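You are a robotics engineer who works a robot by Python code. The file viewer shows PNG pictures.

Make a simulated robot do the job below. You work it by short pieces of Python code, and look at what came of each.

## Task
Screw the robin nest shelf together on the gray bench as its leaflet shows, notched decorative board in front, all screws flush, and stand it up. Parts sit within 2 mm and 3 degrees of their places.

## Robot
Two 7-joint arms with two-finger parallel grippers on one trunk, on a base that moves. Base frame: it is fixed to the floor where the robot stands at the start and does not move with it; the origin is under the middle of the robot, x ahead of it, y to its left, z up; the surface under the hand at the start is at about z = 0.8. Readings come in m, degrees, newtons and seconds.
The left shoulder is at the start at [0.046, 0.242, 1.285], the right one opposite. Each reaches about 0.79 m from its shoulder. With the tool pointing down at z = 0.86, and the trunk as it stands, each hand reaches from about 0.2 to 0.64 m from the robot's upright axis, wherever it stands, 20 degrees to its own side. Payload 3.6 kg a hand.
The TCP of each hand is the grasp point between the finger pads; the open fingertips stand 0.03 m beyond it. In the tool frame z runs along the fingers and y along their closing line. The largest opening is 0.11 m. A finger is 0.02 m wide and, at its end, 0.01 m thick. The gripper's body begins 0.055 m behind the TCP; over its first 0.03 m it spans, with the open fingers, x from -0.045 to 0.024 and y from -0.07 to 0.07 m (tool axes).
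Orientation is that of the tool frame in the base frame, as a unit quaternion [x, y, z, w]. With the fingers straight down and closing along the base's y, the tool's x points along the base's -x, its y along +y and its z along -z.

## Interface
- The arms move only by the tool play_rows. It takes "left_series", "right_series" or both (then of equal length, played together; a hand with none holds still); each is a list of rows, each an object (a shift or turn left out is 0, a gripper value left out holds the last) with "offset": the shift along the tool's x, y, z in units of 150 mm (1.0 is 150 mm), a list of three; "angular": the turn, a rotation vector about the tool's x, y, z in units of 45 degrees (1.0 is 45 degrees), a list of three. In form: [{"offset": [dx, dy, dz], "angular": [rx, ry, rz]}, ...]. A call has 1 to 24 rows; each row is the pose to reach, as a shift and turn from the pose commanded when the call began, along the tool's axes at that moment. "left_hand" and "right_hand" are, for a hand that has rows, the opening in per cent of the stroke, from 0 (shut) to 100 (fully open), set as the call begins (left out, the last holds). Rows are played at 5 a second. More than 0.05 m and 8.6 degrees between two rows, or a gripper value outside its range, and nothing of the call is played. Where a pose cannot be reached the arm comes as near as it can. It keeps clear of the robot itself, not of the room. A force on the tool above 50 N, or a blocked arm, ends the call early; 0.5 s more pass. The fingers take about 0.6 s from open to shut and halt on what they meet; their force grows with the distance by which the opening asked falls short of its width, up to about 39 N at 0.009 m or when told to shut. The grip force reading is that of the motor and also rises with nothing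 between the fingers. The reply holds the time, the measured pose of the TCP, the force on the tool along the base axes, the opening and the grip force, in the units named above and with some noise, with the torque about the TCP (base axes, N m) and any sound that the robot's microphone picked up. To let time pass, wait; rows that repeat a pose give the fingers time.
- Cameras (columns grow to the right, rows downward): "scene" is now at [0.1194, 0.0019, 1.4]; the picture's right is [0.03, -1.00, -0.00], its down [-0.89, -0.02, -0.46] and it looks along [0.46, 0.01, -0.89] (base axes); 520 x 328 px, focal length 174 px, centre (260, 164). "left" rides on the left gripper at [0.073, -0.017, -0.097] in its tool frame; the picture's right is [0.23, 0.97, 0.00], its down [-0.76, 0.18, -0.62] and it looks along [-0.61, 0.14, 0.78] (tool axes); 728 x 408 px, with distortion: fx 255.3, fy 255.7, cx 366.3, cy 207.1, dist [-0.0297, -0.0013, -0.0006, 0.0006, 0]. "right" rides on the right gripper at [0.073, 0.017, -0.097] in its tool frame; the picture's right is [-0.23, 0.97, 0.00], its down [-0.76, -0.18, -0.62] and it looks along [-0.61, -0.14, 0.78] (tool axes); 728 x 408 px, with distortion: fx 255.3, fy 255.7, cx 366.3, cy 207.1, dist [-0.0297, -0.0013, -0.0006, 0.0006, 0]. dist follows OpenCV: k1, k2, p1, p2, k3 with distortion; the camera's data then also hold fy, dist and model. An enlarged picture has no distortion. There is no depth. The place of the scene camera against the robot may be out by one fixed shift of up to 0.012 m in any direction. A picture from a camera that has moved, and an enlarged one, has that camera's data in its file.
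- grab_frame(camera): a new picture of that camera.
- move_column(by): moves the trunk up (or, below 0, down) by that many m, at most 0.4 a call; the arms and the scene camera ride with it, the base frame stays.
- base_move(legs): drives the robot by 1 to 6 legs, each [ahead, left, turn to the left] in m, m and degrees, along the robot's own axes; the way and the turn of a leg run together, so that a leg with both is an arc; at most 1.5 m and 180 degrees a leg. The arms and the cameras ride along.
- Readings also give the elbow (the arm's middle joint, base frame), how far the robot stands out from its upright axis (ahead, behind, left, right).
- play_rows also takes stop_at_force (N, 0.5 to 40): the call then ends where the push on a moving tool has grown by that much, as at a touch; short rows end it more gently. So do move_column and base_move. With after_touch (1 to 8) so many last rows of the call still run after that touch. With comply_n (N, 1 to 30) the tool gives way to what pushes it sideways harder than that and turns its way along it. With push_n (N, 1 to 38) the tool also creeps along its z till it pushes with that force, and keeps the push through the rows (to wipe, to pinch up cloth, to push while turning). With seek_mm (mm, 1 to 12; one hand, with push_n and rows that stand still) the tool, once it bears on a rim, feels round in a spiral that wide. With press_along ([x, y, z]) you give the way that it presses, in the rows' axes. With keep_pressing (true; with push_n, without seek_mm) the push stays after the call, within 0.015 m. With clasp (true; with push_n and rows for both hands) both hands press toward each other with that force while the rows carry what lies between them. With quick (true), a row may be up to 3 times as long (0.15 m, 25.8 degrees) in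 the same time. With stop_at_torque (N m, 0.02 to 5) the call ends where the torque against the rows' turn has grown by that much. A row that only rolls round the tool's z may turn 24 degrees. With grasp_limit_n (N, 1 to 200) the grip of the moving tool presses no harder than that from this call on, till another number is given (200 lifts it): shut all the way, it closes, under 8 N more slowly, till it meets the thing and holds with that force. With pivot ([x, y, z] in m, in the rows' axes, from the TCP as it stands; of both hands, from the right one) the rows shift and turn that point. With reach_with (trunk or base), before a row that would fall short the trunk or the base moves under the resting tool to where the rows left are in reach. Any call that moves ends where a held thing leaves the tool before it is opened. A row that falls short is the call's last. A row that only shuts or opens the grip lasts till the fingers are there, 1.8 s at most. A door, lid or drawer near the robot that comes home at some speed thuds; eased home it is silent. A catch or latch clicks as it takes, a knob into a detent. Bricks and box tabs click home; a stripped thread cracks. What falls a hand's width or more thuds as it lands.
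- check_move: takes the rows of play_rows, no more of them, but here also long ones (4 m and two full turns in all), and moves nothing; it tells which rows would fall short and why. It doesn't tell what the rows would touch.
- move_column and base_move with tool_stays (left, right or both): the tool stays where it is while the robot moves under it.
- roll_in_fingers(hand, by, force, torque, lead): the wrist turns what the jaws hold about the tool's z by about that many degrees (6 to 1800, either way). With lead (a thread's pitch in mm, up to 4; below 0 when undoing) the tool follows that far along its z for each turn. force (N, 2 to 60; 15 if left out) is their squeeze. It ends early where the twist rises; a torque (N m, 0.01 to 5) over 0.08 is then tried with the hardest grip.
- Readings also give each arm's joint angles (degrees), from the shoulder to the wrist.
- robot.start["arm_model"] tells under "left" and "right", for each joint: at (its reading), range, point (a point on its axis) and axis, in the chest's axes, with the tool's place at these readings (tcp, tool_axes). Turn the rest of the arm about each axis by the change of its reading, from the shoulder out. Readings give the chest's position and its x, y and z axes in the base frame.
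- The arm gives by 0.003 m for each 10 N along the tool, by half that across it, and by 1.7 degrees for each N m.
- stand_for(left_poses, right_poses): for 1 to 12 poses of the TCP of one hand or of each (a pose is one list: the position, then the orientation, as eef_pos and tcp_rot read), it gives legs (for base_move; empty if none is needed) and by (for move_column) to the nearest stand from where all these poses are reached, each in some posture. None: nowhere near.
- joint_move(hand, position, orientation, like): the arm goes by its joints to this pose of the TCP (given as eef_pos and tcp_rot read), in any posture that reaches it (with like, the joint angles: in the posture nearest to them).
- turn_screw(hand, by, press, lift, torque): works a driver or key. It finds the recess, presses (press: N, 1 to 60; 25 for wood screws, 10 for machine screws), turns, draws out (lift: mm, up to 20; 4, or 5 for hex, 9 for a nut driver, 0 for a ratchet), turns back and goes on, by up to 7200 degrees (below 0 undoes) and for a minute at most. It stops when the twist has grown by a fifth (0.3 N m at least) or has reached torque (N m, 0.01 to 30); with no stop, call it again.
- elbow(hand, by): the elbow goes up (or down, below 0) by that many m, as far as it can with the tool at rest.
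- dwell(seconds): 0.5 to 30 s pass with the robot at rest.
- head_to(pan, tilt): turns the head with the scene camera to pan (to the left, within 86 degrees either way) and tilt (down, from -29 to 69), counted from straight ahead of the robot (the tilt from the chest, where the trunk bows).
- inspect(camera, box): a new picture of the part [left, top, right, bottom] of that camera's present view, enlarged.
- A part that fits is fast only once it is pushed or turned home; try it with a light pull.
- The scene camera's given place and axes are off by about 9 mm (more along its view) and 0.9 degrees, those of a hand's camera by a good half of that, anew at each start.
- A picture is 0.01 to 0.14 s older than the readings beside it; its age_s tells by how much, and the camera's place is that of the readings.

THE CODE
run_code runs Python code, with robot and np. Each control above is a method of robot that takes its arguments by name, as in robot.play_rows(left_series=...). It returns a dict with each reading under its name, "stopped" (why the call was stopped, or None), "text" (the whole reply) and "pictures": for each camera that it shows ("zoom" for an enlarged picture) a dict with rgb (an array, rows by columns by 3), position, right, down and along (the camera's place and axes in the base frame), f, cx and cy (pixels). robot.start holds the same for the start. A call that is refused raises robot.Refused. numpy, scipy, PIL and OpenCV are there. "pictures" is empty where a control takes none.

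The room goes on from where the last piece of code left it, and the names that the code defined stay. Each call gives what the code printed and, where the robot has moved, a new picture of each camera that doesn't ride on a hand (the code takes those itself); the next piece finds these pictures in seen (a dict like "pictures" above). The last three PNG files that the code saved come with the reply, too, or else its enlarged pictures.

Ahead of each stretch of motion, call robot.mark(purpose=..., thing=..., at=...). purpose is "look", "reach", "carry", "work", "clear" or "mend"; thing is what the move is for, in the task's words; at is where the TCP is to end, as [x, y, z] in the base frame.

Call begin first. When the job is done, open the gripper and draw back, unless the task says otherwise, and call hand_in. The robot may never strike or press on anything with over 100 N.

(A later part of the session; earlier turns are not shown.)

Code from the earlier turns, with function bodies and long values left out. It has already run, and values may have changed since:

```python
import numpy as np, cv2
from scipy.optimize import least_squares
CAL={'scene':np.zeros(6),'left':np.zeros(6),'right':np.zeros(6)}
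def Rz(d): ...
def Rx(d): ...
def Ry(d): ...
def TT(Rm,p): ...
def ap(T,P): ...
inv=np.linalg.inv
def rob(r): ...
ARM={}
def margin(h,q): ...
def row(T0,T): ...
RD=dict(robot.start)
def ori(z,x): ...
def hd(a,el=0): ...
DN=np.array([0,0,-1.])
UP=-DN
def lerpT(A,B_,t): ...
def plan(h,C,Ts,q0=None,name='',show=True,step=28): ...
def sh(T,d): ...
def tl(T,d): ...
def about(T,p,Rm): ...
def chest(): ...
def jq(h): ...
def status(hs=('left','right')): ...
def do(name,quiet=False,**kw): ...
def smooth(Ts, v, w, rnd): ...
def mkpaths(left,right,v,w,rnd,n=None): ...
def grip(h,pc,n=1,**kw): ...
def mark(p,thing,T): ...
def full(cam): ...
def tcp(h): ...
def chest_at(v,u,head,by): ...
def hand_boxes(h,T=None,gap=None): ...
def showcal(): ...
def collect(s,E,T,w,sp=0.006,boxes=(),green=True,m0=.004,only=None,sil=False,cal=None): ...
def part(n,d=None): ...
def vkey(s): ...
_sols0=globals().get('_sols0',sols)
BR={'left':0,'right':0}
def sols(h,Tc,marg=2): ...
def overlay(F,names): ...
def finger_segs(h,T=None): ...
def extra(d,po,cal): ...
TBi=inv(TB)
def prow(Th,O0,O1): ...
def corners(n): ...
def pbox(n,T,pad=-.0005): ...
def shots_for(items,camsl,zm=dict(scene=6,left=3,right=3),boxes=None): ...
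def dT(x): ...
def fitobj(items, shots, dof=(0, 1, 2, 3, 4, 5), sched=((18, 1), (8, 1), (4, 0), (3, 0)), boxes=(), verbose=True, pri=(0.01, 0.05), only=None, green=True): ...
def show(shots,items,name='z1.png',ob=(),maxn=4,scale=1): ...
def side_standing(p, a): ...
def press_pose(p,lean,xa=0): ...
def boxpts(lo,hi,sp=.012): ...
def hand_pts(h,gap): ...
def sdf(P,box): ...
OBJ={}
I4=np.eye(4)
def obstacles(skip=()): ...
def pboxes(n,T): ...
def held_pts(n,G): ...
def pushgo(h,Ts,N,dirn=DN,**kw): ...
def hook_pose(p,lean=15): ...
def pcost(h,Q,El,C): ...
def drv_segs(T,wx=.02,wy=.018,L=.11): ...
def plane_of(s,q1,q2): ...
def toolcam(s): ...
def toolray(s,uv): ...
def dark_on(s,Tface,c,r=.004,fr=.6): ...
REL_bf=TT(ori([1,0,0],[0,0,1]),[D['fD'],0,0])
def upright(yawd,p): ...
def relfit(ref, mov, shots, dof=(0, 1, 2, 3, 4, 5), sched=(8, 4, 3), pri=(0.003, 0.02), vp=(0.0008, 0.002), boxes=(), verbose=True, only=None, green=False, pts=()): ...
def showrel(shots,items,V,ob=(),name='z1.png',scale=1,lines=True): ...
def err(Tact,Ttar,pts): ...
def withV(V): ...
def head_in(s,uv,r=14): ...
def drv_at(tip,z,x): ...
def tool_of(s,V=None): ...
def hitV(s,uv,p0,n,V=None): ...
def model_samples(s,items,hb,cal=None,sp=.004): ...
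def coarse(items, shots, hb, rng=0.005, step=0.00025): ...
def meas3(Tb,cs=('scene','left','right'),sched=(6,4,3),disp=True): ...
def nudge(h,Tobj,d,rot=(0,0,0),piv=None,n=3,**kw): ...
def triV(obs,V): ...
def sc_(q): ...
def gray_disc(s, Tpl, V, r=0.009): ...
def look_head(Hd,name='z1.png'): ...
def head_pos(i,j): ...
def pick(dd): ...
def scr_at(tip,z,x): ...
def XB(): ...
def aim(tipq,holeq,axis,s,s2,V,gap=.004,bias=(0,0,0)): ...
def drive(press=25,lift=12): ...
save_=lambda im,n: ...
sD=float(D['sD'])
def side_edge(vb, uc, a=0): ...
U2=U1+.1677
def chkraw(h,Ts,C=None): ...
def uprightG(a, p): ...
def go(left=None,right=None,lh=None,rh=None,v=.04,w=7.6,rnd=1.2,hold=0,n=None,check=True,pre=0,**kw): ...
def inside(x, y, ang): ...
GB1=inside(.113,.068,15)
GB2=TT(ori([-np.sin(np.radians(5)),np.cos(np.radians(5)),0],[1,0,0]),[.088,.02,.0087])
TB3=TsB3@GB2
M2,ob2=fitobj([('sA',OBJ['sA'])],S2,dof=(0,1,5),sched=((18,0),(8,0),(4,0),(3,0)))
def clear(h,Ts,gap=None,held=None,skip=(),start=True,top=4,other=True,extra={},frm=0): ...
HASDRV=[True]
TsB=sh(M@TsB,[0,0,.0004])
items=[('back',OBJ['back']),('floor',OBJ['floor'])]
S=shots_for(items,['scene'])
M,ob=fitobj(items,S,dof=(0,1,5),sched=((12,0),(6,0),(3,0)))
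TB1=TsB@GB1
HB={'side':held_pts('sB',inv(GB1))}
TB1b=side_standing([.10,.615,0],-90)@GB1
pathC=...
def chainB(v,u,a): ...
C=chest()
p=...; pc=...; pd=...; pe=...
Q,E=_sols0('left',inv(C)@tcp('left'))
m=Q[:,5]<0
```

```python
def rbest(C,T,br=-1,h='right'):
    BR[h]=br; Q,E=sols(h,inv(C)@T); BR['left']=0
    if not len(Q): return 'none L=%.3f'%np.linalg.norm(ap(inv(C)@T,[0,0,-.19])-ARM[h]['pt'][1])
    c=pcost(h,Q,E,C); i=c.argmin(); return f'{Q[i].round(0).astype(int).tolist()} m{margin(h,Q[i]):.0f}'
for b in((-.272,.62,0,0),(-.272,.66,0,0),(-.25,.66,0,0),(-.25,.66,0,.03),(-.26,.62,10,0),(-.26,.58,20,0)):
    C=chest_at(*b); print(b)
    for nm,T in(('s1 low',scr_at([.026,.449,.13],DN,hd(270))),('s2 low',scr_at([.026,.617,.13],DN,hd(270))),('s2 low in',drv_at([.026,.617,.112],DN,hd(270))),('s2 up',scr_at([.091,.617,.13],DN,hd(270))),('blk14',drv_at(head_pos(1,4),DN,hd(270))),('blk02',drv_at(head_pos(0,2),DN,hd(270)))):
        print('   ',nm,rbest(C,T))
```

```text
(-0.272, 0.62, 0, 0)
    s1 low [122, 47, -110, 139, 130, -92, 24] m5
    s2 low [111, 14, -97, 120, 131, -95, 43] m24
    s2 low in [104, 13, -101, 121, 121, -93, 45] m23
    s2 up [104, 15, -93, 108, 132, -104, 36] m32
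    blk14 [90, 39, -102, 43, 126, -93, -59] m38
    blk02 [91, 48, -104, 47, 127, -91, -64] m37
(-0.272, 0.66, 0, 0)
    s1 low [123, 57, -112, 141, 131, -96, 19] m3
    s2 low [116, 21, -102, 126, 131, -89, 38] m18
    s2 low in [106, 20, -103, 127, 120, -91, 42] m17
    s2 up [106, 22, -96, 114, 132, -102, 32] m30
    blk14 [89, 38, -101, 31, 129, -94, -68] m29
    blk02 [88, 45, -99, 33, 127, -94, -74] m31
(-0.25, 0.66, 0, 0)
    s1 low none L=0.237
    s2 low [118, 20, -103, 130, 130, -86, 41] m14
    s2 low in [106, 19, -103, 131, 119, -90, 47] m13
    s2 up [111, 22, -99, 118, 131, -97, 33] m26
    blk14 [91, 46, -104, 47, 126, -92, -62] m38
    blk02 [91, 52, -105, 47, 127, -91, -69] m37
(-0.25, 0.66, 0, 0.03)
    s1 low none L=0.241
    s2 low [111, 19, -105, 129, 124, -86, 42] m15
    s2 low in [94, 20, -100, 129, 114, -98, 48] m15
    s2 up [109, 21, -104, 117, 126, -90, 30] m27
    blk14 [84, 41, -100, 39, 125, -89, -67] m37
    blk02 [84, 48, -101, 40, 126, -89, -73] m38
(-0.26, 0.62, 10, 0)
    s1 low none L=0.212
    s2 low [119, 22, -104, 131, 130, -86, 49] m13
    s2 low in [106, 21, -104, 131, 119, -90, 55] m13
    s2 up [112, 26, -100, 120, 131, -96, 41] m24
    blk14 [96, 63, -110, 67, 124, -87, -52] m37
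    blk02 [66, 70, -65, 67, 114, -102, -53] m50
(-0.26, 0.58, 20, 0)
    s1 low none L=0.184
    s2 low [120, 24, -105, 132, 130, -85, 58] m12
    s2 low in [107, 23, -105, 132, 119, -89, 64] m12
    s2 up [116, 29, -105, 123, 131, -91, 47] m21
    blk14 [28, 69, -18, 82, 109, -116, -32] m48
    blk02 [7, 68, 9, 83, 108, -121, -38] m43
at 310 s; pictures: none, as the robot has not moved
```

```python
UA=U2; UB=UA+.1677; TsB3=side_edge(-.029,UB); TB3=TsB3@GB2
def chainB(v,u,a):
    Tst=side_standing([v,u,0],-180+a); Tb1=Tst@GB1; Tb2=Tst@GB2
    pc=[sh(TB1,[0,.003,.014]),sh(TB1,[-.06,.02,.02]),TT(Rz(15)@TB1[:3,:3],[.19,.56,.133]),sh(Tb1,[.005,0,.018]),Tb1]
    mid=lerpT(tl(Tb1,[0,0,-.07]),tl(Tb2,[0,0,-.06]),.5); mid[:3,3]=ap(Tst,[.19,-.035,.0087])
    pd=[tl(Tb1,[0,0,-.07]),mid,tl(Tb2,[0,0,-.065]),Tb2]
    m2=lerpT(Tb2,TB3,.55); m2[:3,3]=[.08,.63,.14]
    pe=[sh(Tb2,[0,0,.03]),m2,sh(TB3,[0,0,.025]),TB3]
    return Tst,pc,pd,pe
for v,u,a in((.1,.615,90),(.08,.63,90),(.1,.63,100)):
    Tst,pc,pd,pe=chainB(v,u,a); print(v,u,a)
    BR['left']=-1; p=plan('left',C,[TB1]+pc+pd+pe,None,'B')
    if p is not None: print(p[::6].round(0).astype(int).tolist())
BR['left']=0
```

```text
0.1 0.615 90
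B l no solution at 0 / 58 [0.329 0.498 0.112] L=0.692
0.08 0.63 90
B l no solution at 0 / 58 [0.329 0.498 0.112] L=0.692
0.1 0.63 100
B l no solution at 0 / 58 [0.329 0.498 0.112] L=0.692
at 310 s; pictures: none, as the robot has not moved
```

```python
C=chest()
for v,u,a in((.1,.615,90),(.08,.63,90),(.1,.63,100)):
    Tst,pc,pd,pe=chainB(v,u,a); print(v,u,a)
    BR['left']=-1; p=plan('left',C,[TB1]+pc+pd+pe,None,'B')
    if p is not None: print(p[::5].round(0).astype(int).tolist(),p[-1].round(0))
BR['left']=0
```

```text
0.1 0.615 90
B            l [ 67  -1 -74  43  73 -83  68] -> [  77   37 -115  111   90  -76  -78] cost 31039 marg 2 elb [0.05 0.67 0.36] [0.02 0.86 0.4 ] wr(ch) [ 0.34  0.16 -0.2 ]
[[67, -1, -74, 43, 73, -83, 68], [51, 13, -58, 83, 69, -112, 94], [26, 4, -35, 102, 62, -148, 130], [46, 23, -65, 105, 99, -148, -160], [66, 27, -85, 109, 110, -133, -141], [24, 28, -23, 120, 113, -150, -164], [9, 41, -7, 104, 122, -104, 140], [12, 22, 4, 63, 150, -129, 120], [10, 31, -16, 78, 149, -99, 108], [57, 66, -100, 109, 162, -20, 94], [79, 61, -116, 125, 58, -37, -118], [79, 42, -112, 118, 86, -76, -81]] [  77.   37. -115.  111.   90.  -76.  -78.]
0.08 0.63 90
B            l [ 67  -1 -74  43  73 -83  68] -> [  77   37 -115  111   90  -76  -78] cost 31025 marg 2 elb [0.05 0.67 0.36] [0.02 0.86 0.4 ] wr(ch) [ 0.34  0.16 -0.2 ]
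[[67, -1, -74, 43, 73, -83, 68], [49, 12, -56, 83, 67, -113, 93], [24, 3, -33, 103, 60, -149, 129], [45, 26, -65, 109, 100, -150, -158], [65, 30, -86, 115, 110, -133, -139], [20, 31, -20, 124, 114, -150, -164], [4, 45, -5, 107, 124, -101, 137], [9, 25, 4, 66, 153, -128, 119], [5, 31, -11, 81, 149, -102, 110], [51, 68, -93, 111, 156, -21, 98], [79, 61, -116, 125, 58, -37, -118], [79, 42, -112, 118, 86, -76, -81]] [  77.   37. -115.  111.   90.  -76.  -78.]
0.1 0.63 100
B            l [ 67  -1 -74  43  73 -83  68] -> [  77   37 -115  111   90  -76  -78] cost 30991 marg 3 elb [0.05 0.67 0.36] [0.02 0.86 0.4 ] wr(ch) [ 0.34  0.16 -0.2 ]
[[67, -1, -74, 43, 73, -83, 68], [51, 13, -58, 83, 69, -112, 94], [27, 4, -34, 101, 62, -147, 130], [44, 22, -61, 103, 98, -151, -160], [61, 29, -82, 106, 106, -132, -138], [33, 37, -39, 121, 107, -138, -152], [2, 48, -6, 116, 112, -93, 150], [0, 25, 10, 83, 139, -111, 119], [2, 27, -6, 81, 143, -93, 105], [38, 68, -80, 112, 153, -16, 95], [84, 58, -123, 127, 47, -39, -102], [79, 42, -112, 118, 85, -76, -80]] [  77.   37. -115.  111.   90.  -76.  -78.]
at 310 s; pictures: none, as the robot has not moved
```

```python
def chainB2(v,u,tau,a=-180):
    t=np.radians(tau); GB2=TT(ori([-np.sin(t),np.cos(t),0],[1,0,0]),[.088,.02,.0087]); TB3=TsB3@GB2
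    Tst=side_standing([v,u,0],180+a); Tb1=Tst@GB1; Tb2=Tst@GB2
    pc=[sh(TB1,[0,.003,.014]),sh(TB1,[-.06,.03,.02]),TT(Rz(-20)@TB1[:3,:3],[.215,.585,.133]),TT(Rz(-100)@TB1[:3,:3],[v+.02,u,.133]),sh(Tb1,[0,0,.015]),Tb1]
    a1=tl(Tb1,[0,0,-.075]); a2=tl(Tb2,[0,0,-.06]); mid=lerpT(a1,a2,.6); mid[:3,3]=ap(Tst,[.2,-.025,.0087])
    pd=[a1,mid,a2,Tb2]
    m2=lerpT(Tb2,TB3,.55); m2[:3,3]=[.08,UB,.13]
    pe=[sh(Tb2,[0,0,.025]),m2,sh(TB3,[0,0,.025]),TB3]
    return Tst,pc,pd,pe,GB2
for v,u,tau,a in((.17,.63,25,-180),(.17,.63,15,-180),(.16,.64,20,-200)):
    Tst,pc,pd,pe,_=chainB2(v,u,tau,a); print(v,u,tau,a)
    BR['left']=0; p=plan('left',C,[tcp('left'),TB1]+pc+pd+pe,jq('left'),'B')
    if p is not None: print(p[::5].round(0).astype(int).tolist(),p[-1].round(0))
    print(chkraw('left',[TB1]+pc+pd+pe)[:250])
    clear('left',[TB1]+pc,gap=.018,held=HB,skip=('sB','bench'),start=False,top=6)
```

```text
0.17 0.63 25 -180
B            l [  51  -12  -24   59   40 -113   64] -> [  61   34  -90   95  115 -104  -87] cost 38 marg 5 elb [0.01 0.62 0.3 ] [-0.    0.85  0.34] wr(ch) [ 0.4   0.16 -0.22]
[[51, -12, -24, 59, 40, -113, 64], [63, 5, -67, 58, 70, -93, 76], [53, 30, -66, 96, 76, -98, 68], [51, 35, -62, 96, 87, -93, 19], [51, 36, -59, 91, 101, -101, -25], [54, 31, -60, 83, 109, -114, -57], [56, 26, -61, 77, 111, -126, -85], [68, 27, -69, 76, 122, -129, -88], [61, 46, -77, 126, 81, -108, -70], [54, 48, -104, 133, 20, -105, -47], [52, 41, -110, 112, -1, -95, -38], [62, 45, -103, 127, 40, -96, -54], [64, 43, -91, 119, 88, -98, -71], [61, 34, -90, 95, 115, -104, -87]] [  61.   34.  -90.   95.  115. -104.  -87.]
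left hand would fall short: row 6, 7, 8, 9, 10, 11, 12, 13, 14, 15 (row 6: the arm would meet the robot's body; short by 0.002 m and 79.0 degrees; another posture of the arm reaches the last pose; with reach_with the robot looks for a place from whic
clear l ['side-leaflet 8@0.11', 'body-back 17@0.04', 'wrist-back 18@0.00', 'cam-back 19@0.00', 'fing-leaflet 40@0.00', 'side-floor 46@0.00']
0.17 0.63 15 -180
B            l [  51  -12  -24   59   40 -113   64] -> [ 59  38 -89 103 102 -99 -83] cost 40 marg 4 elb [0.01 0.62 0.3 ] [-0.01  0.87  0.34] wr(ch) [ 0.37  0.16 -0.21]
[[51, -12, -24, 59, 40, -113, 64], [63, 5, -67, 58, 70, -93, 76], [53, 30, -66, 96, 76, -98, 68], [51, 35, -62, 96, 87, -93, 19], [51, 36, -59, 91, 101, -101, -25], [54, 31, -60, 83, 109, -114, -57], [56, 26, -61, 77, 111, -126, -85], [68, 27, -69, 76, 122, -129, -88], [61, 47, -78, 128, 75, -107, -68], [51, 47, -108, 130, 8, -107, -42], [50, 38, -113, 107, -10, -102, -29], [60, 44, -108, 128, 27, -99, -47], [64, 44, -96, 125, 74, -96, -65], [59, 38, -89, 103, 102, -99, -83]] [ 59.  38. -89. 103. 102. -99. -83.]
left hand would fall short: row 6, 7, 8, 9, 10, 11, 12, 13, 14, 15 (row 6: the arm would meet the robot's body; short by 0.002 m and 79.0 degrees; another posture of the arm reaches the last pose; with reach_with the robot looks for a place from whic
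clear l ['side-leaflet 8@0.11', 'body-back 17@0.04', 'wrist-back 18@0.00', 'cam-back 19@0.00', 'fing-leaflet 40@0.00', 'side-floor 46@0.00']
0.16 0.64 20 -200
B            l [  51  -12  -24   59   40 -113   64] -> [ 67  36 -99  99 110 -94 -87] cost 47 marg 3 elb [0.01 0.62 0.3 ] [0.01 0.86 0.36] wr(ch) [ 0.39  0.16 -0.21]
[[51, -12, -24, 59, 40, -113, 64], [63, 5, -67, 58, 70, -93, 76], [53, 30, -66, 96, 76, -98, 68], [51, 37, -62, 97, 87, -93, 19], [50, 39, -58, 94, 101, -101, -25], [53, 33, -60, 85, 109, -114, -58], [66, 31, -78, 81, 115, -113, -92], [69, 28, -82, 80, 116, -116, -110], [79, 46, -92, 113, 98, -93, -104], [66, 67, -104, 140, 27, -68, -84], [45, 57, -106, 116, -37, -65, -46], [62, 54, -111, 127, 8, -69, -64], [68, 47, -99, 126, 70, -85, -76], [69, 37, -98, 103, 113, -96, -85]] [ 67.  36. -99.  99. 110. -94. -87.]
left hand would fall short: row 6, 7, 8, 9, 10, 13, 14, 15 (row 6: the arm would meet the robot's body; short by 0.002 m and 61.0 degrees; another posture of the arm reaches the last pose; with reach_with the robot looks for a place from which the ro
clear l ['side-leaflet 8@0.10', 'body-back 17@0.04', 'wrist-back 18@0.00', 'cam-back 19@0.00', 'fing-leaflet 40@0.00', 'side-floor 46@0.00']
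at 310 s; pictures: scene
```

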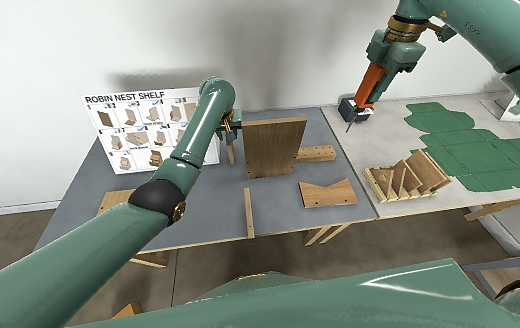

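```python
mark('reach','side board',TB1); do('elbow',hand='left',by=.09); status(['left'])
for v,u,tau,a in((.17,.63,25,-180),(.17,.63,15,-180),(.16,.64,20,-160)):
    Tst,pc,pd,pe,_=chainB2(v,u,tau,a); print(v,u,tau,a,chkraw('left',[TB1]+pc+pd+pe)[:250])
```

```text
l p [0.3149 0.4974 0.1708] z [ 0.262  0.002 -0.965] x [-0.965 -0.003 -0.262] F [0.6 0.  0.3] M [-0.01 -0.   -0.01] gap 0.0415 0.0 q [ 75   7 -83  60  86 -90  81]
0.17 0.63 25 -180 left hand would fall short: row 6, 7, 8, 9, 10, 11, 12, 13, 14, 15 (row 6: the arm would meet the robot's body; short by 0.002 m and 79.0 degrees; another posture of the arm reaches the last pose; with reach_with the robot looks for a place from whic
0.17 0.63 15 -180 left hand would fall short: row 6, 7, 8, 9, 10, 11, 12, 13, 14, 15 (row 6: the arm would meet the robot's body; short by 0.002 m and 79.0 degrees; another posture of the arm reaches the last pose; with reach_with the robot looks for a place from whic
0.16 0.64 20 -160 left hand would fall short: row 14, 15 (row 14: joint 3, 7 at its end (1 is at the shoulder); short by 0.013 m and 115.0 degrees; another posture of the arm reaches the last pose; with reach_with the robot looks for a place from which the rows are in
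at 312 s; pictures: scene
```

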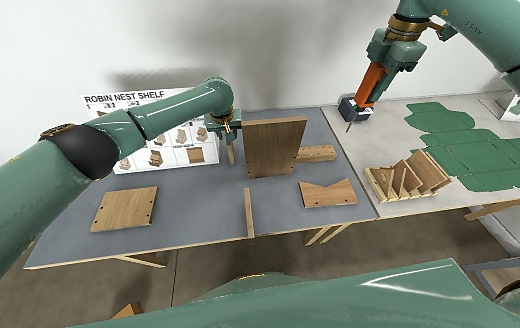

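```python
def rows_(T0,Ts):
    out=[]; prev=np.zeros(3)
    for T in Ts:
        rw=row(T0,T); a=np.array(rw['angular']); n=np.linalg.norm(a)
        if n>1e-6:
            b=a*(1-8/n)
            if np.linalg.norm(b-prev)<np.linalg.norm(a-prev): a=b
        prev=a; rw['angular']=a.tolist(); out.append(rw)
    return out
def chkraw(h,Ts,C=None):
    M=I4 if C is None else chest()@inv(C)
    return robot.check_move(**{h+'_series':rows_(tcp(h),[M@T for T in Ts])})['text'][:700]
def chk(left=None,right=None,v=.04,w=7.6,rnd=1.2):
    S=mkpaths(left,right,v,w,rnd); kw={}
    for h,P in S.items():
        idx=np.unique(np.linspace(0,len(P)-1,min(24,len(P))).round().astype(int)); kw[h+'_series']=rows_(tcp(h),[P[i] for i in idx])
    return robot.check_move(**kw)['text']
for v,u,tau,a in((.17,.63,25,-180),(.17,.63,15,-180),(.16,.64,20,-170)):
    Tst,pc,pd,pe,_=chainB2(v,u,tau,a); print(v,u,tau,a,chkraw('left',[TB1]+pc+pd+pe)[:250]); print('   ',chk(left=[TB1]+pc)[:200])
```

```text
0.17 0.63 25 -180 every row is in reach
    every row is in reach
0.17 0.63 15 -180 every row is in reach
    every row is in reach
0.16 0.64 20 -170 every row is in reach
    every row is in reach
at 312 s; pictures: scene
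```

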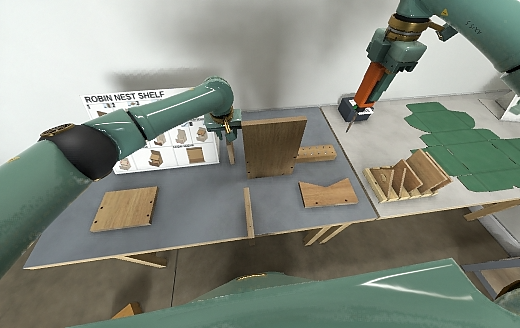

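```python
Tst,pc,pd,pe,GB2=chainB2(.17,.63,20)
pc=[sh(TB1,[0,.003,.014]),sh(TB1,[-.075,.022,.02]),TT(Rz(-5)@TB1[:3,:3],[.2,.555,.133]),TT(Rz(-90)@TB1[:3,:3],[.18,.61,.133]),sh(Tst@GB1,[0,0,.015]),sh(Tst@GB1,[0,0,.005])]
d=clear('left',[TB1]+pc,gap=.018,held=HB,skip=('sB','bench'),start=False,top=6); assert d>.011
go(left=[TB1],v=.025); grip('left',0); status(['left'])
GsB=inv(tcp('left'))@TsB; GsB=inv(GB1)@TT(np.eye(3),[*(inv(GB1)[:3,:3].T@(GsB[:3,3]-inv(GB1)[:3,3]))[:2],0]); print((GB1@GsB).round(4))
mark('carry','side board',pc[-1]); r=go(left=pc,v=.032,w=8)
T=tcp('left'); r=go(left=[sh(T,[0,0,-.009])],v=.003,check=False,stop_at_force=2.5); status(['left'])
Ts=tcp('left')@GsB; err(Ts,Tst,[[0,0,0],[0,sD,0],[.16,0,0]])
```

```text
clear l ['body-back 11@0.04', 'wrist-back 18@0.00', 'cam-back 19@0.00', 'side-leaflet 21@0.10', 'fing-leaflet 40@0.00', 'side-floor 46@0.00']
l p [0.3284 0.4977 0.1123] z [ 0.261  0.001 -0.965] x [-0.965 -0.001 -0.261] F [-0.1  0.2 -0.5] M [ 0.04 -0.02  0.04] gap 0.0171 38.7 q [ 70   1 -83  45  80 -80  71]
[[ 1.      0.      0.      0.0002]
 [ 0.      1.      0.     -0.0006]
 [ 0.      0.      1.      0.    ]
 [ 0.      0.      0.      1.    ]]
[play_rows] t=321.3 STOP: stopped in row 4 (left hand): the force on the tool changed by as much as was asked; the commanded pose now lies on the row's line, as far along as the tool got stopped in row 4 (left hand): the force on the tool changed by as much as was asked; the commanded pose now lies on the row's line, as far along as the tool got
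l p [0.1892 0.63   0.1118] z [-0.259 -0.003 -0.966] x [ 0.966 -0.003 -0.259] F [0.1 0.4 0. ] M [ 0.01  0.   -0.01] gap 0.0171 39.0 q [  67   28  -82   75  114 -109  -99]
off mm [[-2.0, -0.3, -0.9], [-2.0, -0.5, -0.9], [-2.0, 0.3, -0.9]] rot deg [-0.21 -0.   -0.12]
at 321 s; pictures: scene
```

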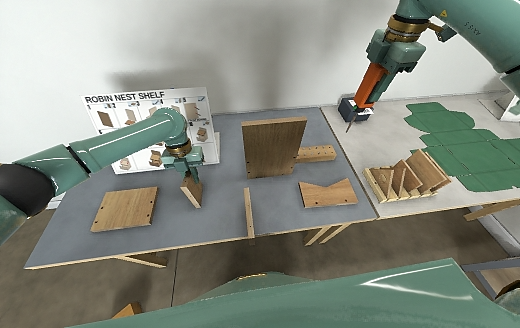

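```python
Tst=Ts.copy(); Tst[2,3]=0; OBJ['sB']=Tst; T=tcp('left'); Tb2=Tst@GB2
a1=tl(T,[0,0,-.035]); mid=lerpT(T,Tb2,.5); mid[:3,3]=ap(Tst,[.155,.012,.0087]); a2=tl(Tb2,[0,0,-.015])
pd=[a1,mid,a2,Tb2]; d=clear('left',pd,gap=.0415,top=6); assert d>.009
mark('reach','side board',Tb2); go(left=pd,lh=38,pre=2,v=.03); 
S=shots_for([('sB',Tst)],['left','scene']); 
M,ob=fitobj([('sB',Tst)],[s for s in S if s.cam=='left'],dof=(0,1,2,5),sched=((18,0),(8,0),(4,0),(3,0))); show(S,[('sB',M@Tst)],ob=ob); print((inv(M@Tst)@tcp('left')).round(4)); status(['left']); save_(full('left').rgb,'z2.png')
```

```text
clear l ['fing-sB 12@0.00', 'fing-sB1 12@0.00', 'fing-sB2 12@0.43', 'body-sB2 23@1.00', 'body-sB 25@1.00', 'body-sB1 26@1.00']
fit ['sB'] 77 med mm 0.05 inl 1.00 d [ 2.  -1.1  0.2] [0.   0.   0.08] sd [0.7 0.4 0.6 7.2]
[[ 0.9393 -0.0047 -0.3431  0.0895]
 [ 0.3431 -0.0001  0.9393  0.0191]
 [-0.0045 -1.      0.0016  0.0094]
 [ 0.      0.      0.      1.    ]]
l p [0.1418 0.6296 0.0896] z [ 0.939 -0.    -0.343] x [ 0.343 -0.001  0.939] F [-0.1  0.1 -0.4] M [ 0.   -0.01  0.01] gap 0.0422 0.0 q [ 39  42 -96 110 -14 -90 -46]
at 325 s; pictures: scene, z1.png, z2.png
```

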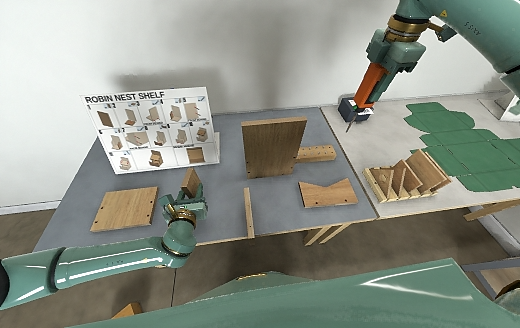

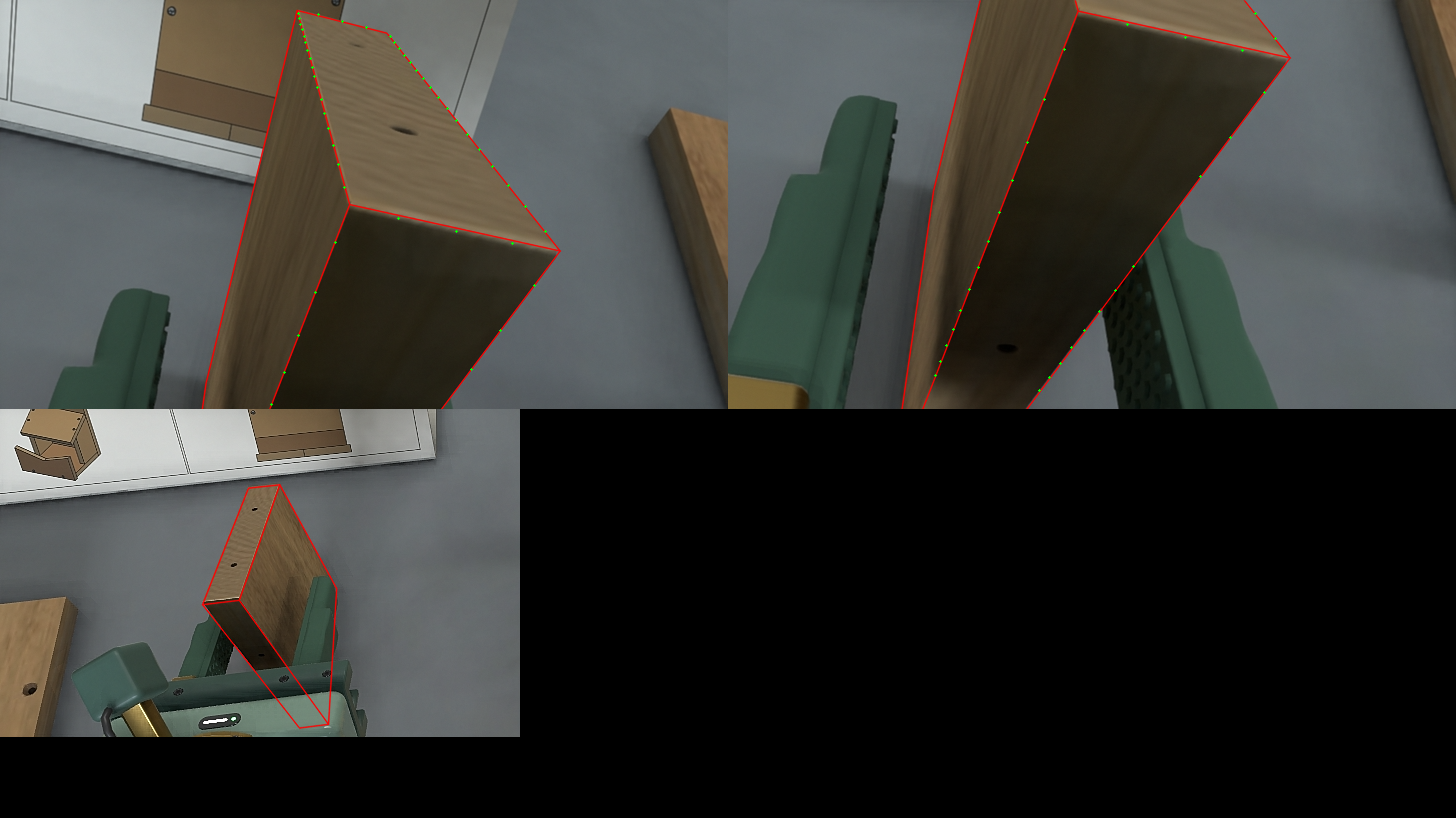

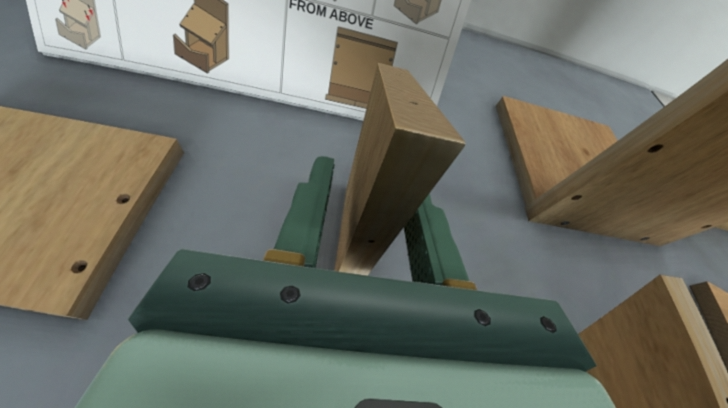

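```python
G=inv(M@Tst)@tcp('left'); zz=G[:3,2].copy(); zz[2]=0; xx=G[:3,0].copy(); xx[2]=0; GB2=TT(ori(zz,xx),[G[0,3],G[1,3],.0087]); GsB=inv(GB2)
grip('left',0); OBJ.pop('sB'); T=tcp('left'); TB3=TsB3@GB2; HB={'side':held_pts('sB',GsB)}
m2=lerpT(T,TB3,.55); m2[:3,3]=[.09,UB+.003,.125]
pe=[sh(T,[0,0,.02]),m2,sh(TB3,[0,0,.02]),sh(TB3,[0,0,.005])]
d=clear('left',pe,held=HB,top=5,frm=.12); assert d>.003
mark('carry','side board',TB3); go(left=pe,v=.03,w=7.5); status(['left'])
Ts=tcp('left')@GsB; err(Ts,TsB3,[[0,sD,0],[.122,sD,0],[0,0,0]])
S=shots_for([('sB',Ts)],['left']); M,ob=fitobj([('sB',Ts)],S,sched=((18,0),(8,0),(4,0),(3,0))); Ts=M@Ts;  err(Ts,TsB3,[[0,sD,0],[.122,sD,0],[0,0,0]])
S2=shots_for([('sB',Ts)],['scene'])+shots_for([('sA',OBJ['sA'])],['scene'])
M,ob2,V=relfit([('sA',OBJ['sA'])],[('sB',Ts)],S2,dof=(0,1,5),sched=(10,5,3)); err(M@Ts,sh(OBJ['sA'],[0,.1677,0]),[[0,sD,0],[.122,sD,0],[0,0,0]])
showrel(S2,[('sA',OBJ['sA']),('sB',M@Ts)],V,ob2)
```

```text
clear l ['side-bench 4@0.36', 'fing-bench 49@1.00', 'body-bench 100@0.14', 'body-sA2 103@1.00', 'body-sA 104@1.00']
l p [0.0594 0.6148 0.0791] z [-0.339 -0.006 -0.941] x [ 0.941 -0.002 -0.339] F [-0.9 -0.8 -0.1] M [-0.02 -0.   -0.02] gap 0.0171 39.4 q [  57   36  -84  100  109 -106  -83]
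off mm [[-0.7, -1.1, 3.0], [-0.7, -1.2, 3.5], [-1.1, -0.5, 3.0]] rot deg [-0.37 -0.26 -0.02]
fit ['sB'] 59 med mm 0.04 inl 1.00 d [0.9 2.2 1.6] [-0.91  0.12 -1.36] sd [ 1.7  3.6  2.5 24.7  9.4 42.9]
off mm [[-0.1, 2.0, 4.8], [-0.2, -0.9, 5.1], [-0.3, 4.2, 4.8]] rot deg [-1.28 -0.13 -1.38]
rel 288 med mm 0.05 inl 0.89 sd [0.6 0.7 8.8] {'scene': [-0.2, -0.2, -1.3, 0.6, 0.5, -0.1]}
off mm [[-0.1, -3.2, 4.8], [-0.1, -3.4, 5.1], [-0.3, -1.1, 4.8]] rot deg [-1.28 -0.15 -0.1 ]
at 330 s; pictures: scene, z1.png
```

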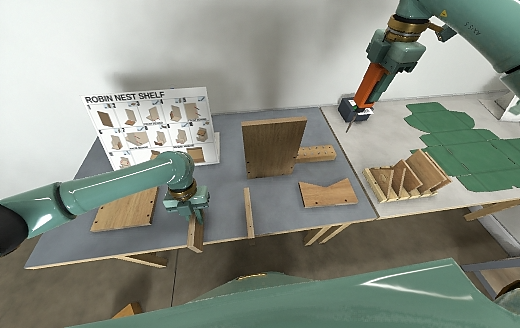

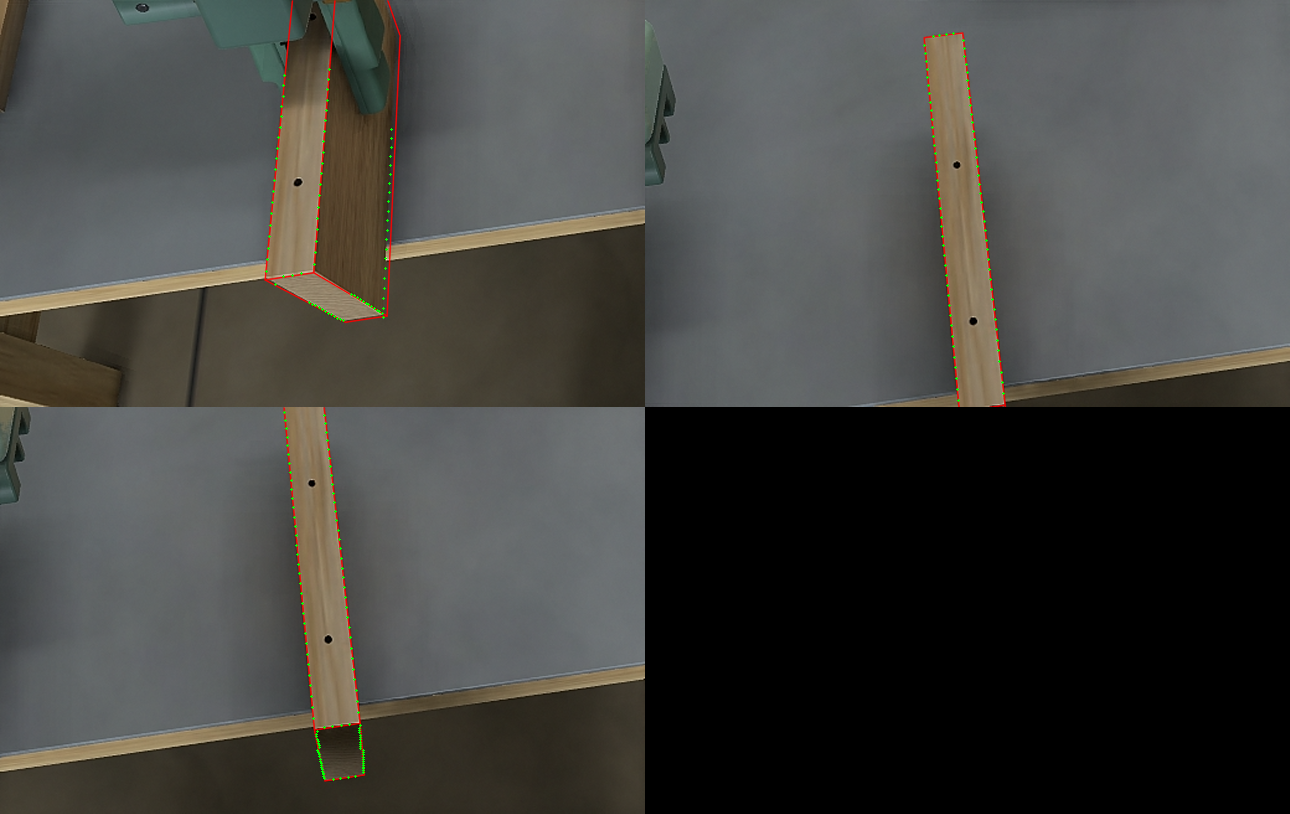

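```python
T=tcp('left'); Ts=T@GsB; Tt=sh(about(T,ap(Ts,[.06,0,.0087]),Ry(.2)@Rx(.35)),[.0005,.0015,0])
r=go(left=[sh(Tt,[0,0,-.001]),sh(Tt,[0,0,-.0065])],v=.002,rnd=0,check=False,stop_at_force=2.5); status(['left'])
Ts=tcp('left')@GsB; err(Ts,TsB3,[[0,sD,0],[.122,sD,0],[0,0,0]])
def spacing(Ts,TA,dof=(0,1,3,5),disp=True):
    S2=shots_for([('sB',Ts)],['scene'],zm={'scene':8})+shots_for([('sA',TA)],['scene'],zm={'scene':8})
    M,ob2,V=relfit([('sA',TA)],[('sB',Ts)],S2,dof=dof,sched=(12,6,3),vp=(.003,.002)); err(M@Ts,sh(TA,[0,.1677,0]),[[0,sD,0],[.122,sD,0],[0,0,0],[.16,0,0]])
    if disp: showrel(S2,[('sA',TA),('sB',M@Ts)],V,ob2)
    return M@Ts
Tg=side_edge(-.0275,UB+.001); Tm=spacing(Tg,OBJ['sA'])
```

```text
[play_rows] t=331.2 STOP: stopped in row 6 (left hand): the force on the tool changed by as much as was asked; the commanded pose now lies on the row's line, as far along as the tool got stopped in row 6 (left hand): the force on the tool changed by as much as was asked; the commanded pose now lies on the row's line, as far along as the tool got
l p [0.0603 0.6169 0.0764] z [-0.343  0.002 -0.939] x [ 0.939 -0.    -0.343] F [ 0.1  0.1 -0.7] M [-0.01 -0.01 -0.01] gap 0.0171 39.2 q [  56   36  -84   99  109 -106  -84]
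off mm [[-0.2, 1.7, 0.7], [-0.2, 1.6, 0.6], [-0.2, 1.6, 0.7]] rot deg [ 0.09  0.   -0.03]
rel 380 med mm 0.03 inl 0.97 sd [0.6 0.7 4.  5.4] {'scene': [0.0, -0.0, -1.6, 1.0, -0.1, 0.3]}
off mm [[2.0, 0.8, -0.0], [2.0, 1.0, -0.0], [2.0, 0.7, -0.0], [2.0, 0.8, -0.0]] rot deg [0.11 0.   0.05]
at 331 s; pictures: scene, z1.png
```

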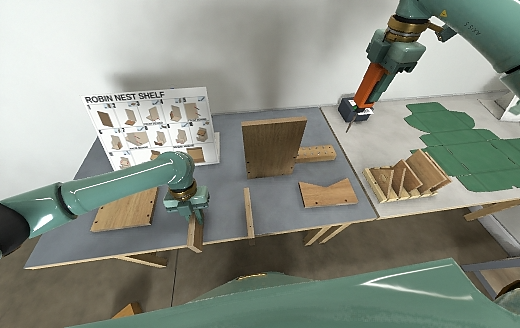

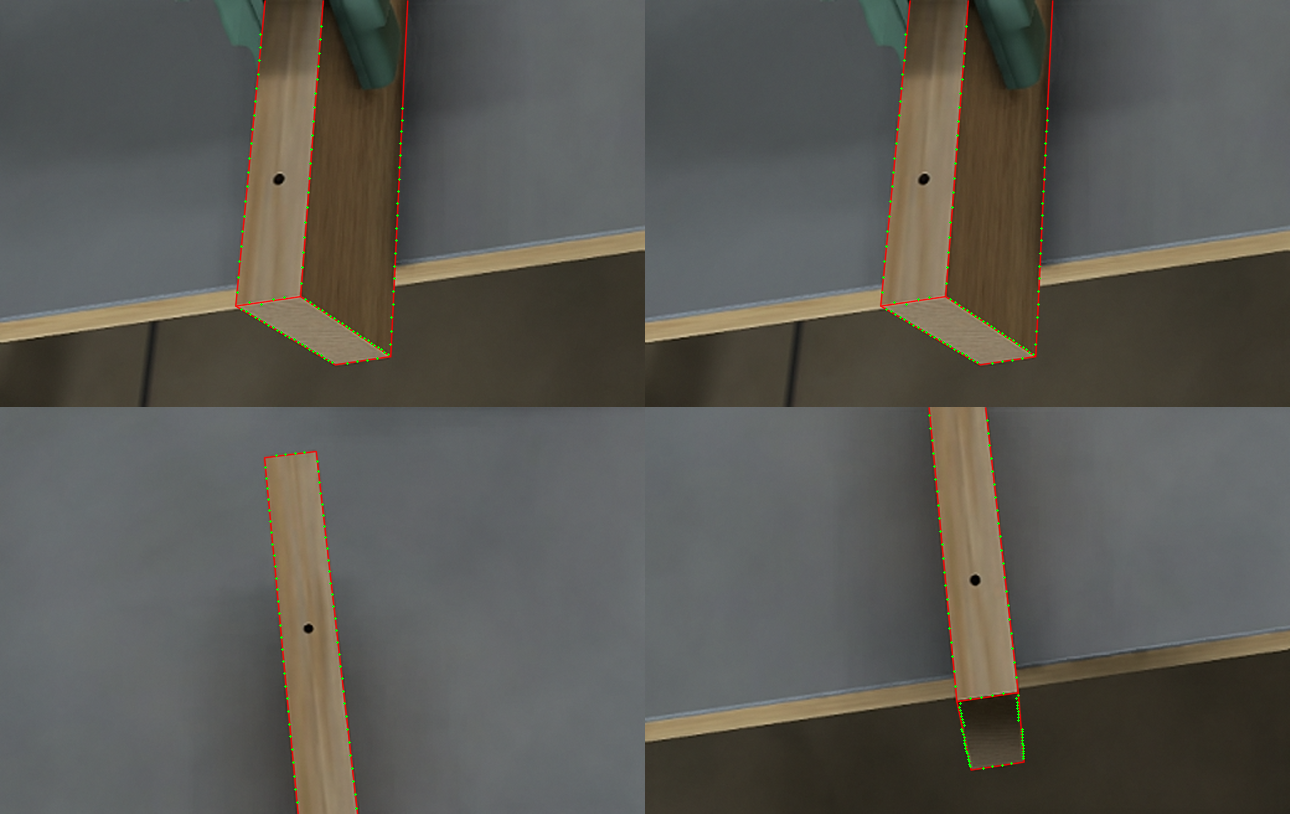

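```python
def multifit(groups,shots,dofs,sched=(8,4,3),pri=(.003,.02),vp=(.003,.003),crs=.004,verbose=True,only=None,V0=None):
    hb=hand_boxes('left')+hand_boxes('right')+(list(XB()) if HASDRV[0] else []); items=[(n,T,g) for g,G in enumerate(groups) for n,T in G]
    cs=[np.mean([ap(T,corners(n)).mean(0) for n,T in G],0) for G in groups]; X=np.zeros((len(groups),6)); msk=np.zeros((len(groups),6),bool)
    for g,d in enumerate(dofs): msk[g,list(d)]=True
    nx=msk.sum(); vk=sorted({vkey(s) for s in shots}); V=np.zeros((len(vk),6))
    if crs: Vc=coarse([(n,T) for n,T,g in items],shots,hb,crs); V=np.array([Vc[k] for k in vk])
    if V0: V=np.array([V0.get(k,v) for k,v in zip(vk,V)])
    mv=lambda X:[TT(np.eye(3),c)@dT(x)@TT(np.eye(3),-c) for c,x in zip(cs,X)]
    def cal_of(s,V): cc=dict(CAL); cc[s.cam]=CAL[s.cam]+V[vk.index(vkey(s))]; return cc
    for w in sched:
        Ms=mv(X); ob=[]
        for i,(n,T,g) in enumerate(items):
            E=part(n); bx=hb+sum([[(b[0],np.array(b[1])+.0006,np.array(b[2])-.0006) for b in pboxes(n2,Ms[g2]@U)] for j,(n2,U,g2) in enumerate(items) if j!=i],[])
            for s in shots: ob+=[(s,n,k,d_,ap(T,np.array(E[k][:2])),uv,g) for k,d_,uv in collect(s,E,Ms[g]@T,w,sp=.004,boxes=bx,green=False,cal=cal_of(s,V),only=None if only is None or n not in only else only[n])]
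        def raw(y):
            Z=X.copy(); Z[msk]=y[:nx]; Mz=mv(Z); Vv=y[nx:].reshape(-1,6); ps={}; out=[]
            for s,n,k,d_,AB,uv,g in ob:
                if id(s) not in ps: ps[id(s)]=s.pose(cal_of(s,Vv))
                t,Rm=ps[id(s)]; A,B_=ap(Mz[g],AB); nn=np.cross(A-t,B_-t); out.append((d_@Rm.T)@nn/np.linalg.norm(nn)*np.linalg.norm((A+B_)/2-t))
            return np.concatenate(out)
        sg=max(.0002,w*.0001); P=np.tile(np.repeat(pri,3),(len(groups),1))[msk]
        o=least_squares(lambda y:np.r_[rob(raw(y)/sg)*.5,y[:nx]/P,y[nx:]/np.tile(np.repeat(vp,3),len(vk))],np.r_[X[msk],V.ravel()],x_scale=.001,max_nfev=25); X[msk]=o.x[:nx]; V=o.x[nx:].reshape(-1,6)
    r=raw(o.x)
    if verbose: print('multi',len(r),'med mm %.2f'%(np.median(np.abs(r))*1e3),'inl %.2f'%np.mean(np.abs(r)<.0005),{k[0]:(v*1e3).round(1).tolist() for k,v in zip(vk,V)})
    return [[(n,M@T) for n,T in G] for M,G in zip(mv(X),groups)],ob,{k:v for k,v in zip(vk,V)}
def flat_upright(T): # snap an upright back to exactly upright on the bench
    a=np.degrees(np.arctan2(T[1,2],T[0,2])); return TT(np.c_[UP,np.cross(hd(a),UP),hd(a)],[T[0,3],T[1,3],0])
Tb=flat_upright(OBJ['back']); Tb=sh(Tb,[.0005,.001,0])
grp=[[('sA',OBJ['sA'])],[('sB',Tm)],[('back',Tb),('floor',Tb@inv(REL_bf))],[('front',sh(OBJ['front'],[.0014,-.0002,0]))],[('block',sh(OBJ['block'],[.0012,-.0012,0]))]]
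S=sum([shots_for(G,['scene']) for G in grp],[])
out,ob,V=multifit(grp,S,[(0,1,5)]*5,sched=(10,5,3))
err(out[1][0][1],sh(out[0][0][1],[0,.1677,0]),[[0,sD,0],[.122,sD,0],[0,0,0],[.16,0,0]]); showrel(S[:6],sum(out,[]),V,ob)
```

```text
multi 1209 med mm 0.07 inl 0.98 {'scene': [-0.1, 1.3, -0.6, 2.8, -0.6, 0.6]}
off mm [[2.0, 0.4, -0.0], [2.0, 0.6, -0.0], [2.0, 0.2, -0.0], [2.0, 0.5, -0.0]] rot deg [0.11 0.   0.1 ]
at 331 s; pictures: z1.png
```

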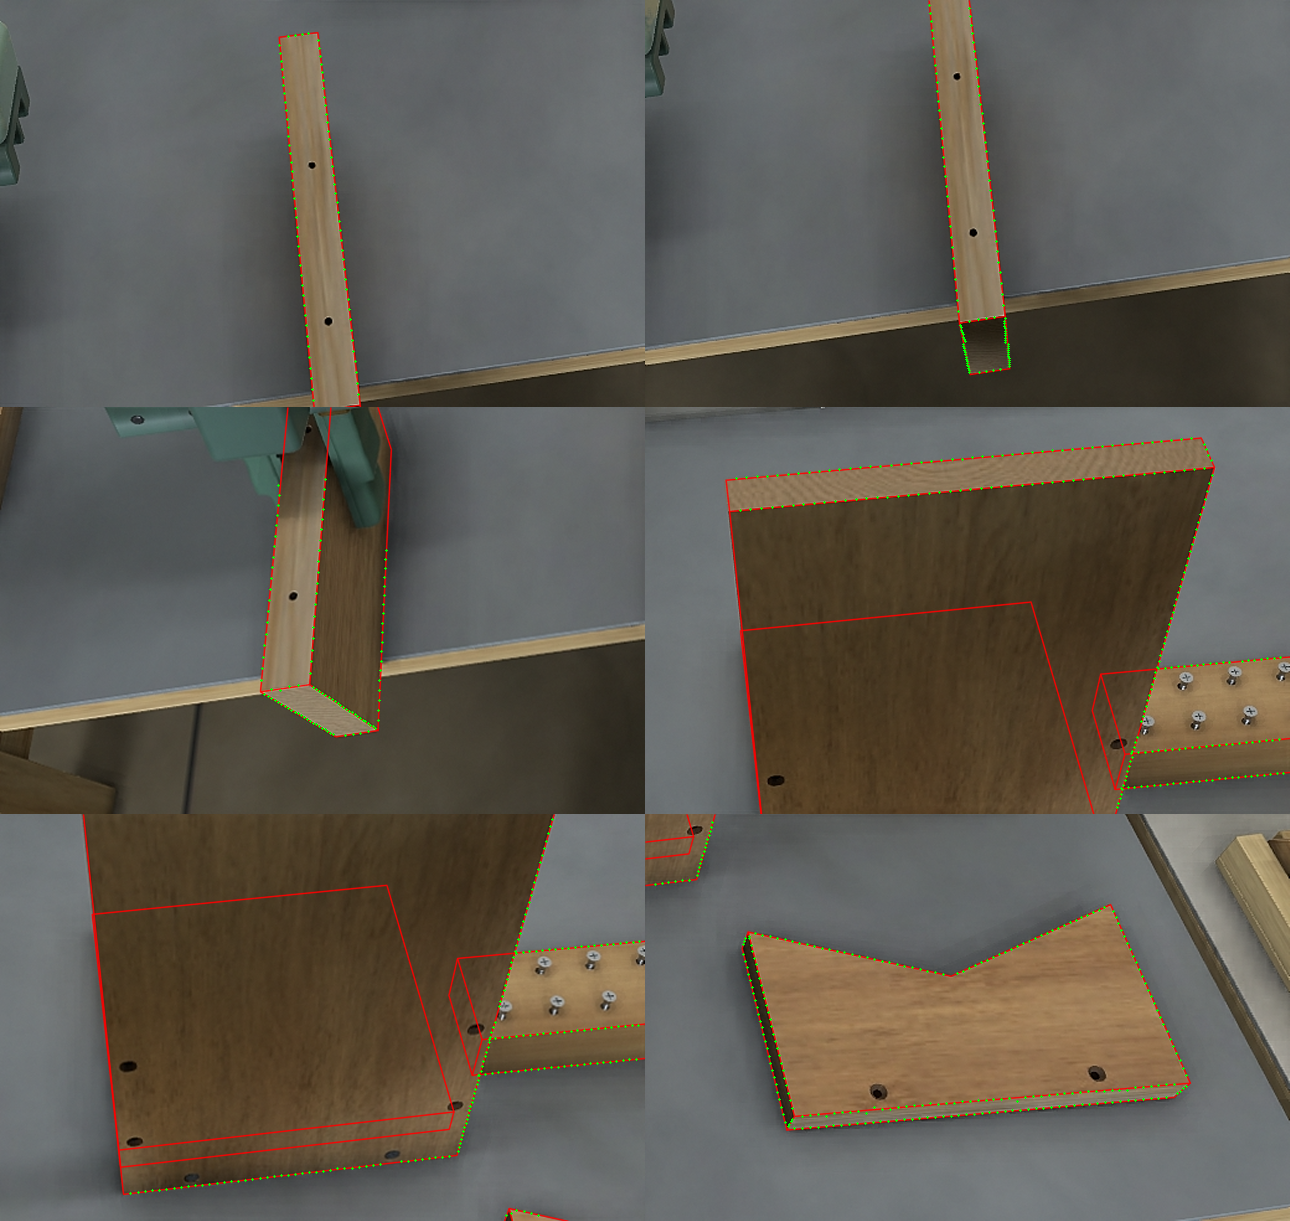

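```python
OBJ['back'],OBJ['floor']=out[2][0][1],out[2][1][1]; OBJ['sA']=out[0][0][1]; TsB=out[1][0][1]
go(left=[sh(tcp('left'),[-.0005,-.0005,-.0005])],n=2,check=False); status(['left'])
OBJ['sB']=TsB
# L grip: back's left edge, diagonal
dl=np.radians(30); GL=TT(ori([-np.sin(dl),-np.cos(dl),0],[np.cos(dl),-np.sin(dl),0]),[.191,.0925-.029,.0087]); TL1=OBJ['back']@GL; print(TL1.round(3))
T=tcp('left'); w1=tl(T,[0,0,-.07]); w3=tl(TL1,[0,0,-.085]); w2=lerpT(w1,w3,.55); w2[:3,3]=[.16,.58,.21]
path=[w1,w2,w3]; clear('left',path,gap=.042,top=5); clear('left',[w3,TL1],gap=.042,start=False,top=5); print(chkraw('left',path+[TL1]))
p=plan('left',chest(),[T]+path+[TL1],jq('left'),'toL'); print(p[::4].round(0).astype(int).tolist(),p[-1].round(0))
TbG=TT(np.eye(3),[-.029-.0174,UA+.0018+.0838,sD]); TL2=TbG@GL
for b in((-.272,.455,0,-.1),(-.272,.57,0,-.1),(-.272,.57,0,-.06),(-.272,.57,-10,-.05)):
    print(b,rbest(chest_at(*b),sh(TL2,[.022,0,0]),-1,'left'),rbest(chest_at(*b),sh(TL2,[.022,0,0]),1,'left'),'| pick',rbest(chest_at(*b),TL1,-1,'left'),rbest(chest_at(*b),TL1,1,'left'))
```

```text
l p [0.0601 0.6169 0.0762] z [-0.344  0.001 -0.939] x [ 0.939 -0.    -0.344] F [0.3 0.6 0.6] M [-0.    0.02  0.03] gap 0.0171 39.4 q [  56   36  -84   99  109 -106  -84]
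[[ 0.    -1.     0.001  0.229]
 [-0.5   -0.001 -0.866  0.414]
 [ 0.866  0.    -0.5    0.191]
 [ 0.     0.     0.     1.   ]]
clear l ['fing-sB 10@0.09', 'fing-sB2 10@0.09', 'fing-sB1 14@0.11', 'fing-back 18@1.00', 'body-sB2 25@0.00']
clear l ['body-back 7@1.00', 'fing-back 12@0.62', 'cam-back 15@1.00', 'wrist-back 55@1.00', 'body-sA2 98@1.00']
left hand would fall short: row 3, 4 (row 3: the arm would meet the robot's body; short by 0.051 m and 22.0 degrees; another posture of the arm reaches the last pose; with reach_with the robot looks for a place from which the rows are in reach)
toL          l [  98   18 -145   99  -80   51   46] -> [ 56  19 -66  74 -92  58 -79] cost 2250 marg 2 elb [0.07 0.78 0.49] [0.02 0.77 0.31] wr(ch) [ 0.49  0.12 -0.17]
[[98, 18, -145, 99, -80, 51, 46], [91, 35, -116, 105, -106, 80, 36], [84, 44, -101, 110, -114, 73, 16], [70, 47, -82, 107, -111, 64, -15], [59, 38, -66, 94, -98, 61, -55], [56, 23, -64, 78, -92, 60, -78]] [ 56.  19. -66.  74. -92.  58. -79.]
(-0.272, 0.455, 0, -0.1) [87, 29, -134, 60, -126, -112, 169] m3 [55, 33, -63, 60, -73, 119, -58] m45 | pick [85, 29, -90, 92, 131, -40, 139] m33 [58, 20, -50, 92, -113, 73, -62] m43
(-0.272, 0.57, 0, -0.1) [85, 18, -128, 61, -132, -96, 165] m7 [59, 23, -74, 61, -60, 99, -48] m46 | pick [90, 10, -96, 79, 130, -32, 142] m30 [86, 10, -91, 79, -75, 36, -51] m33
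(-0.272, 0.57, 0, -0.06) [42, 2, -19, 45, 151, -137, -140] m13 [50, 13, -54, 45, -87, 116, -57] m36 | pick [81, 8, -93, 72, 129, -35, 137] m31 [79, 8, -90, 72, -73, 37, -60] m31
(-0.272, 0.57, -10, -0.05) [31, 11, -12, 59, 152, -134, -138] m12 [39, 25, -43, 59, -85, 110, -51] m48 | pick [86, 22, -102, 85, 130, -22, 136] m34 [51, 13, -49, 85, -122, 65, -56] m36
at 332 s; pictures: scene
```

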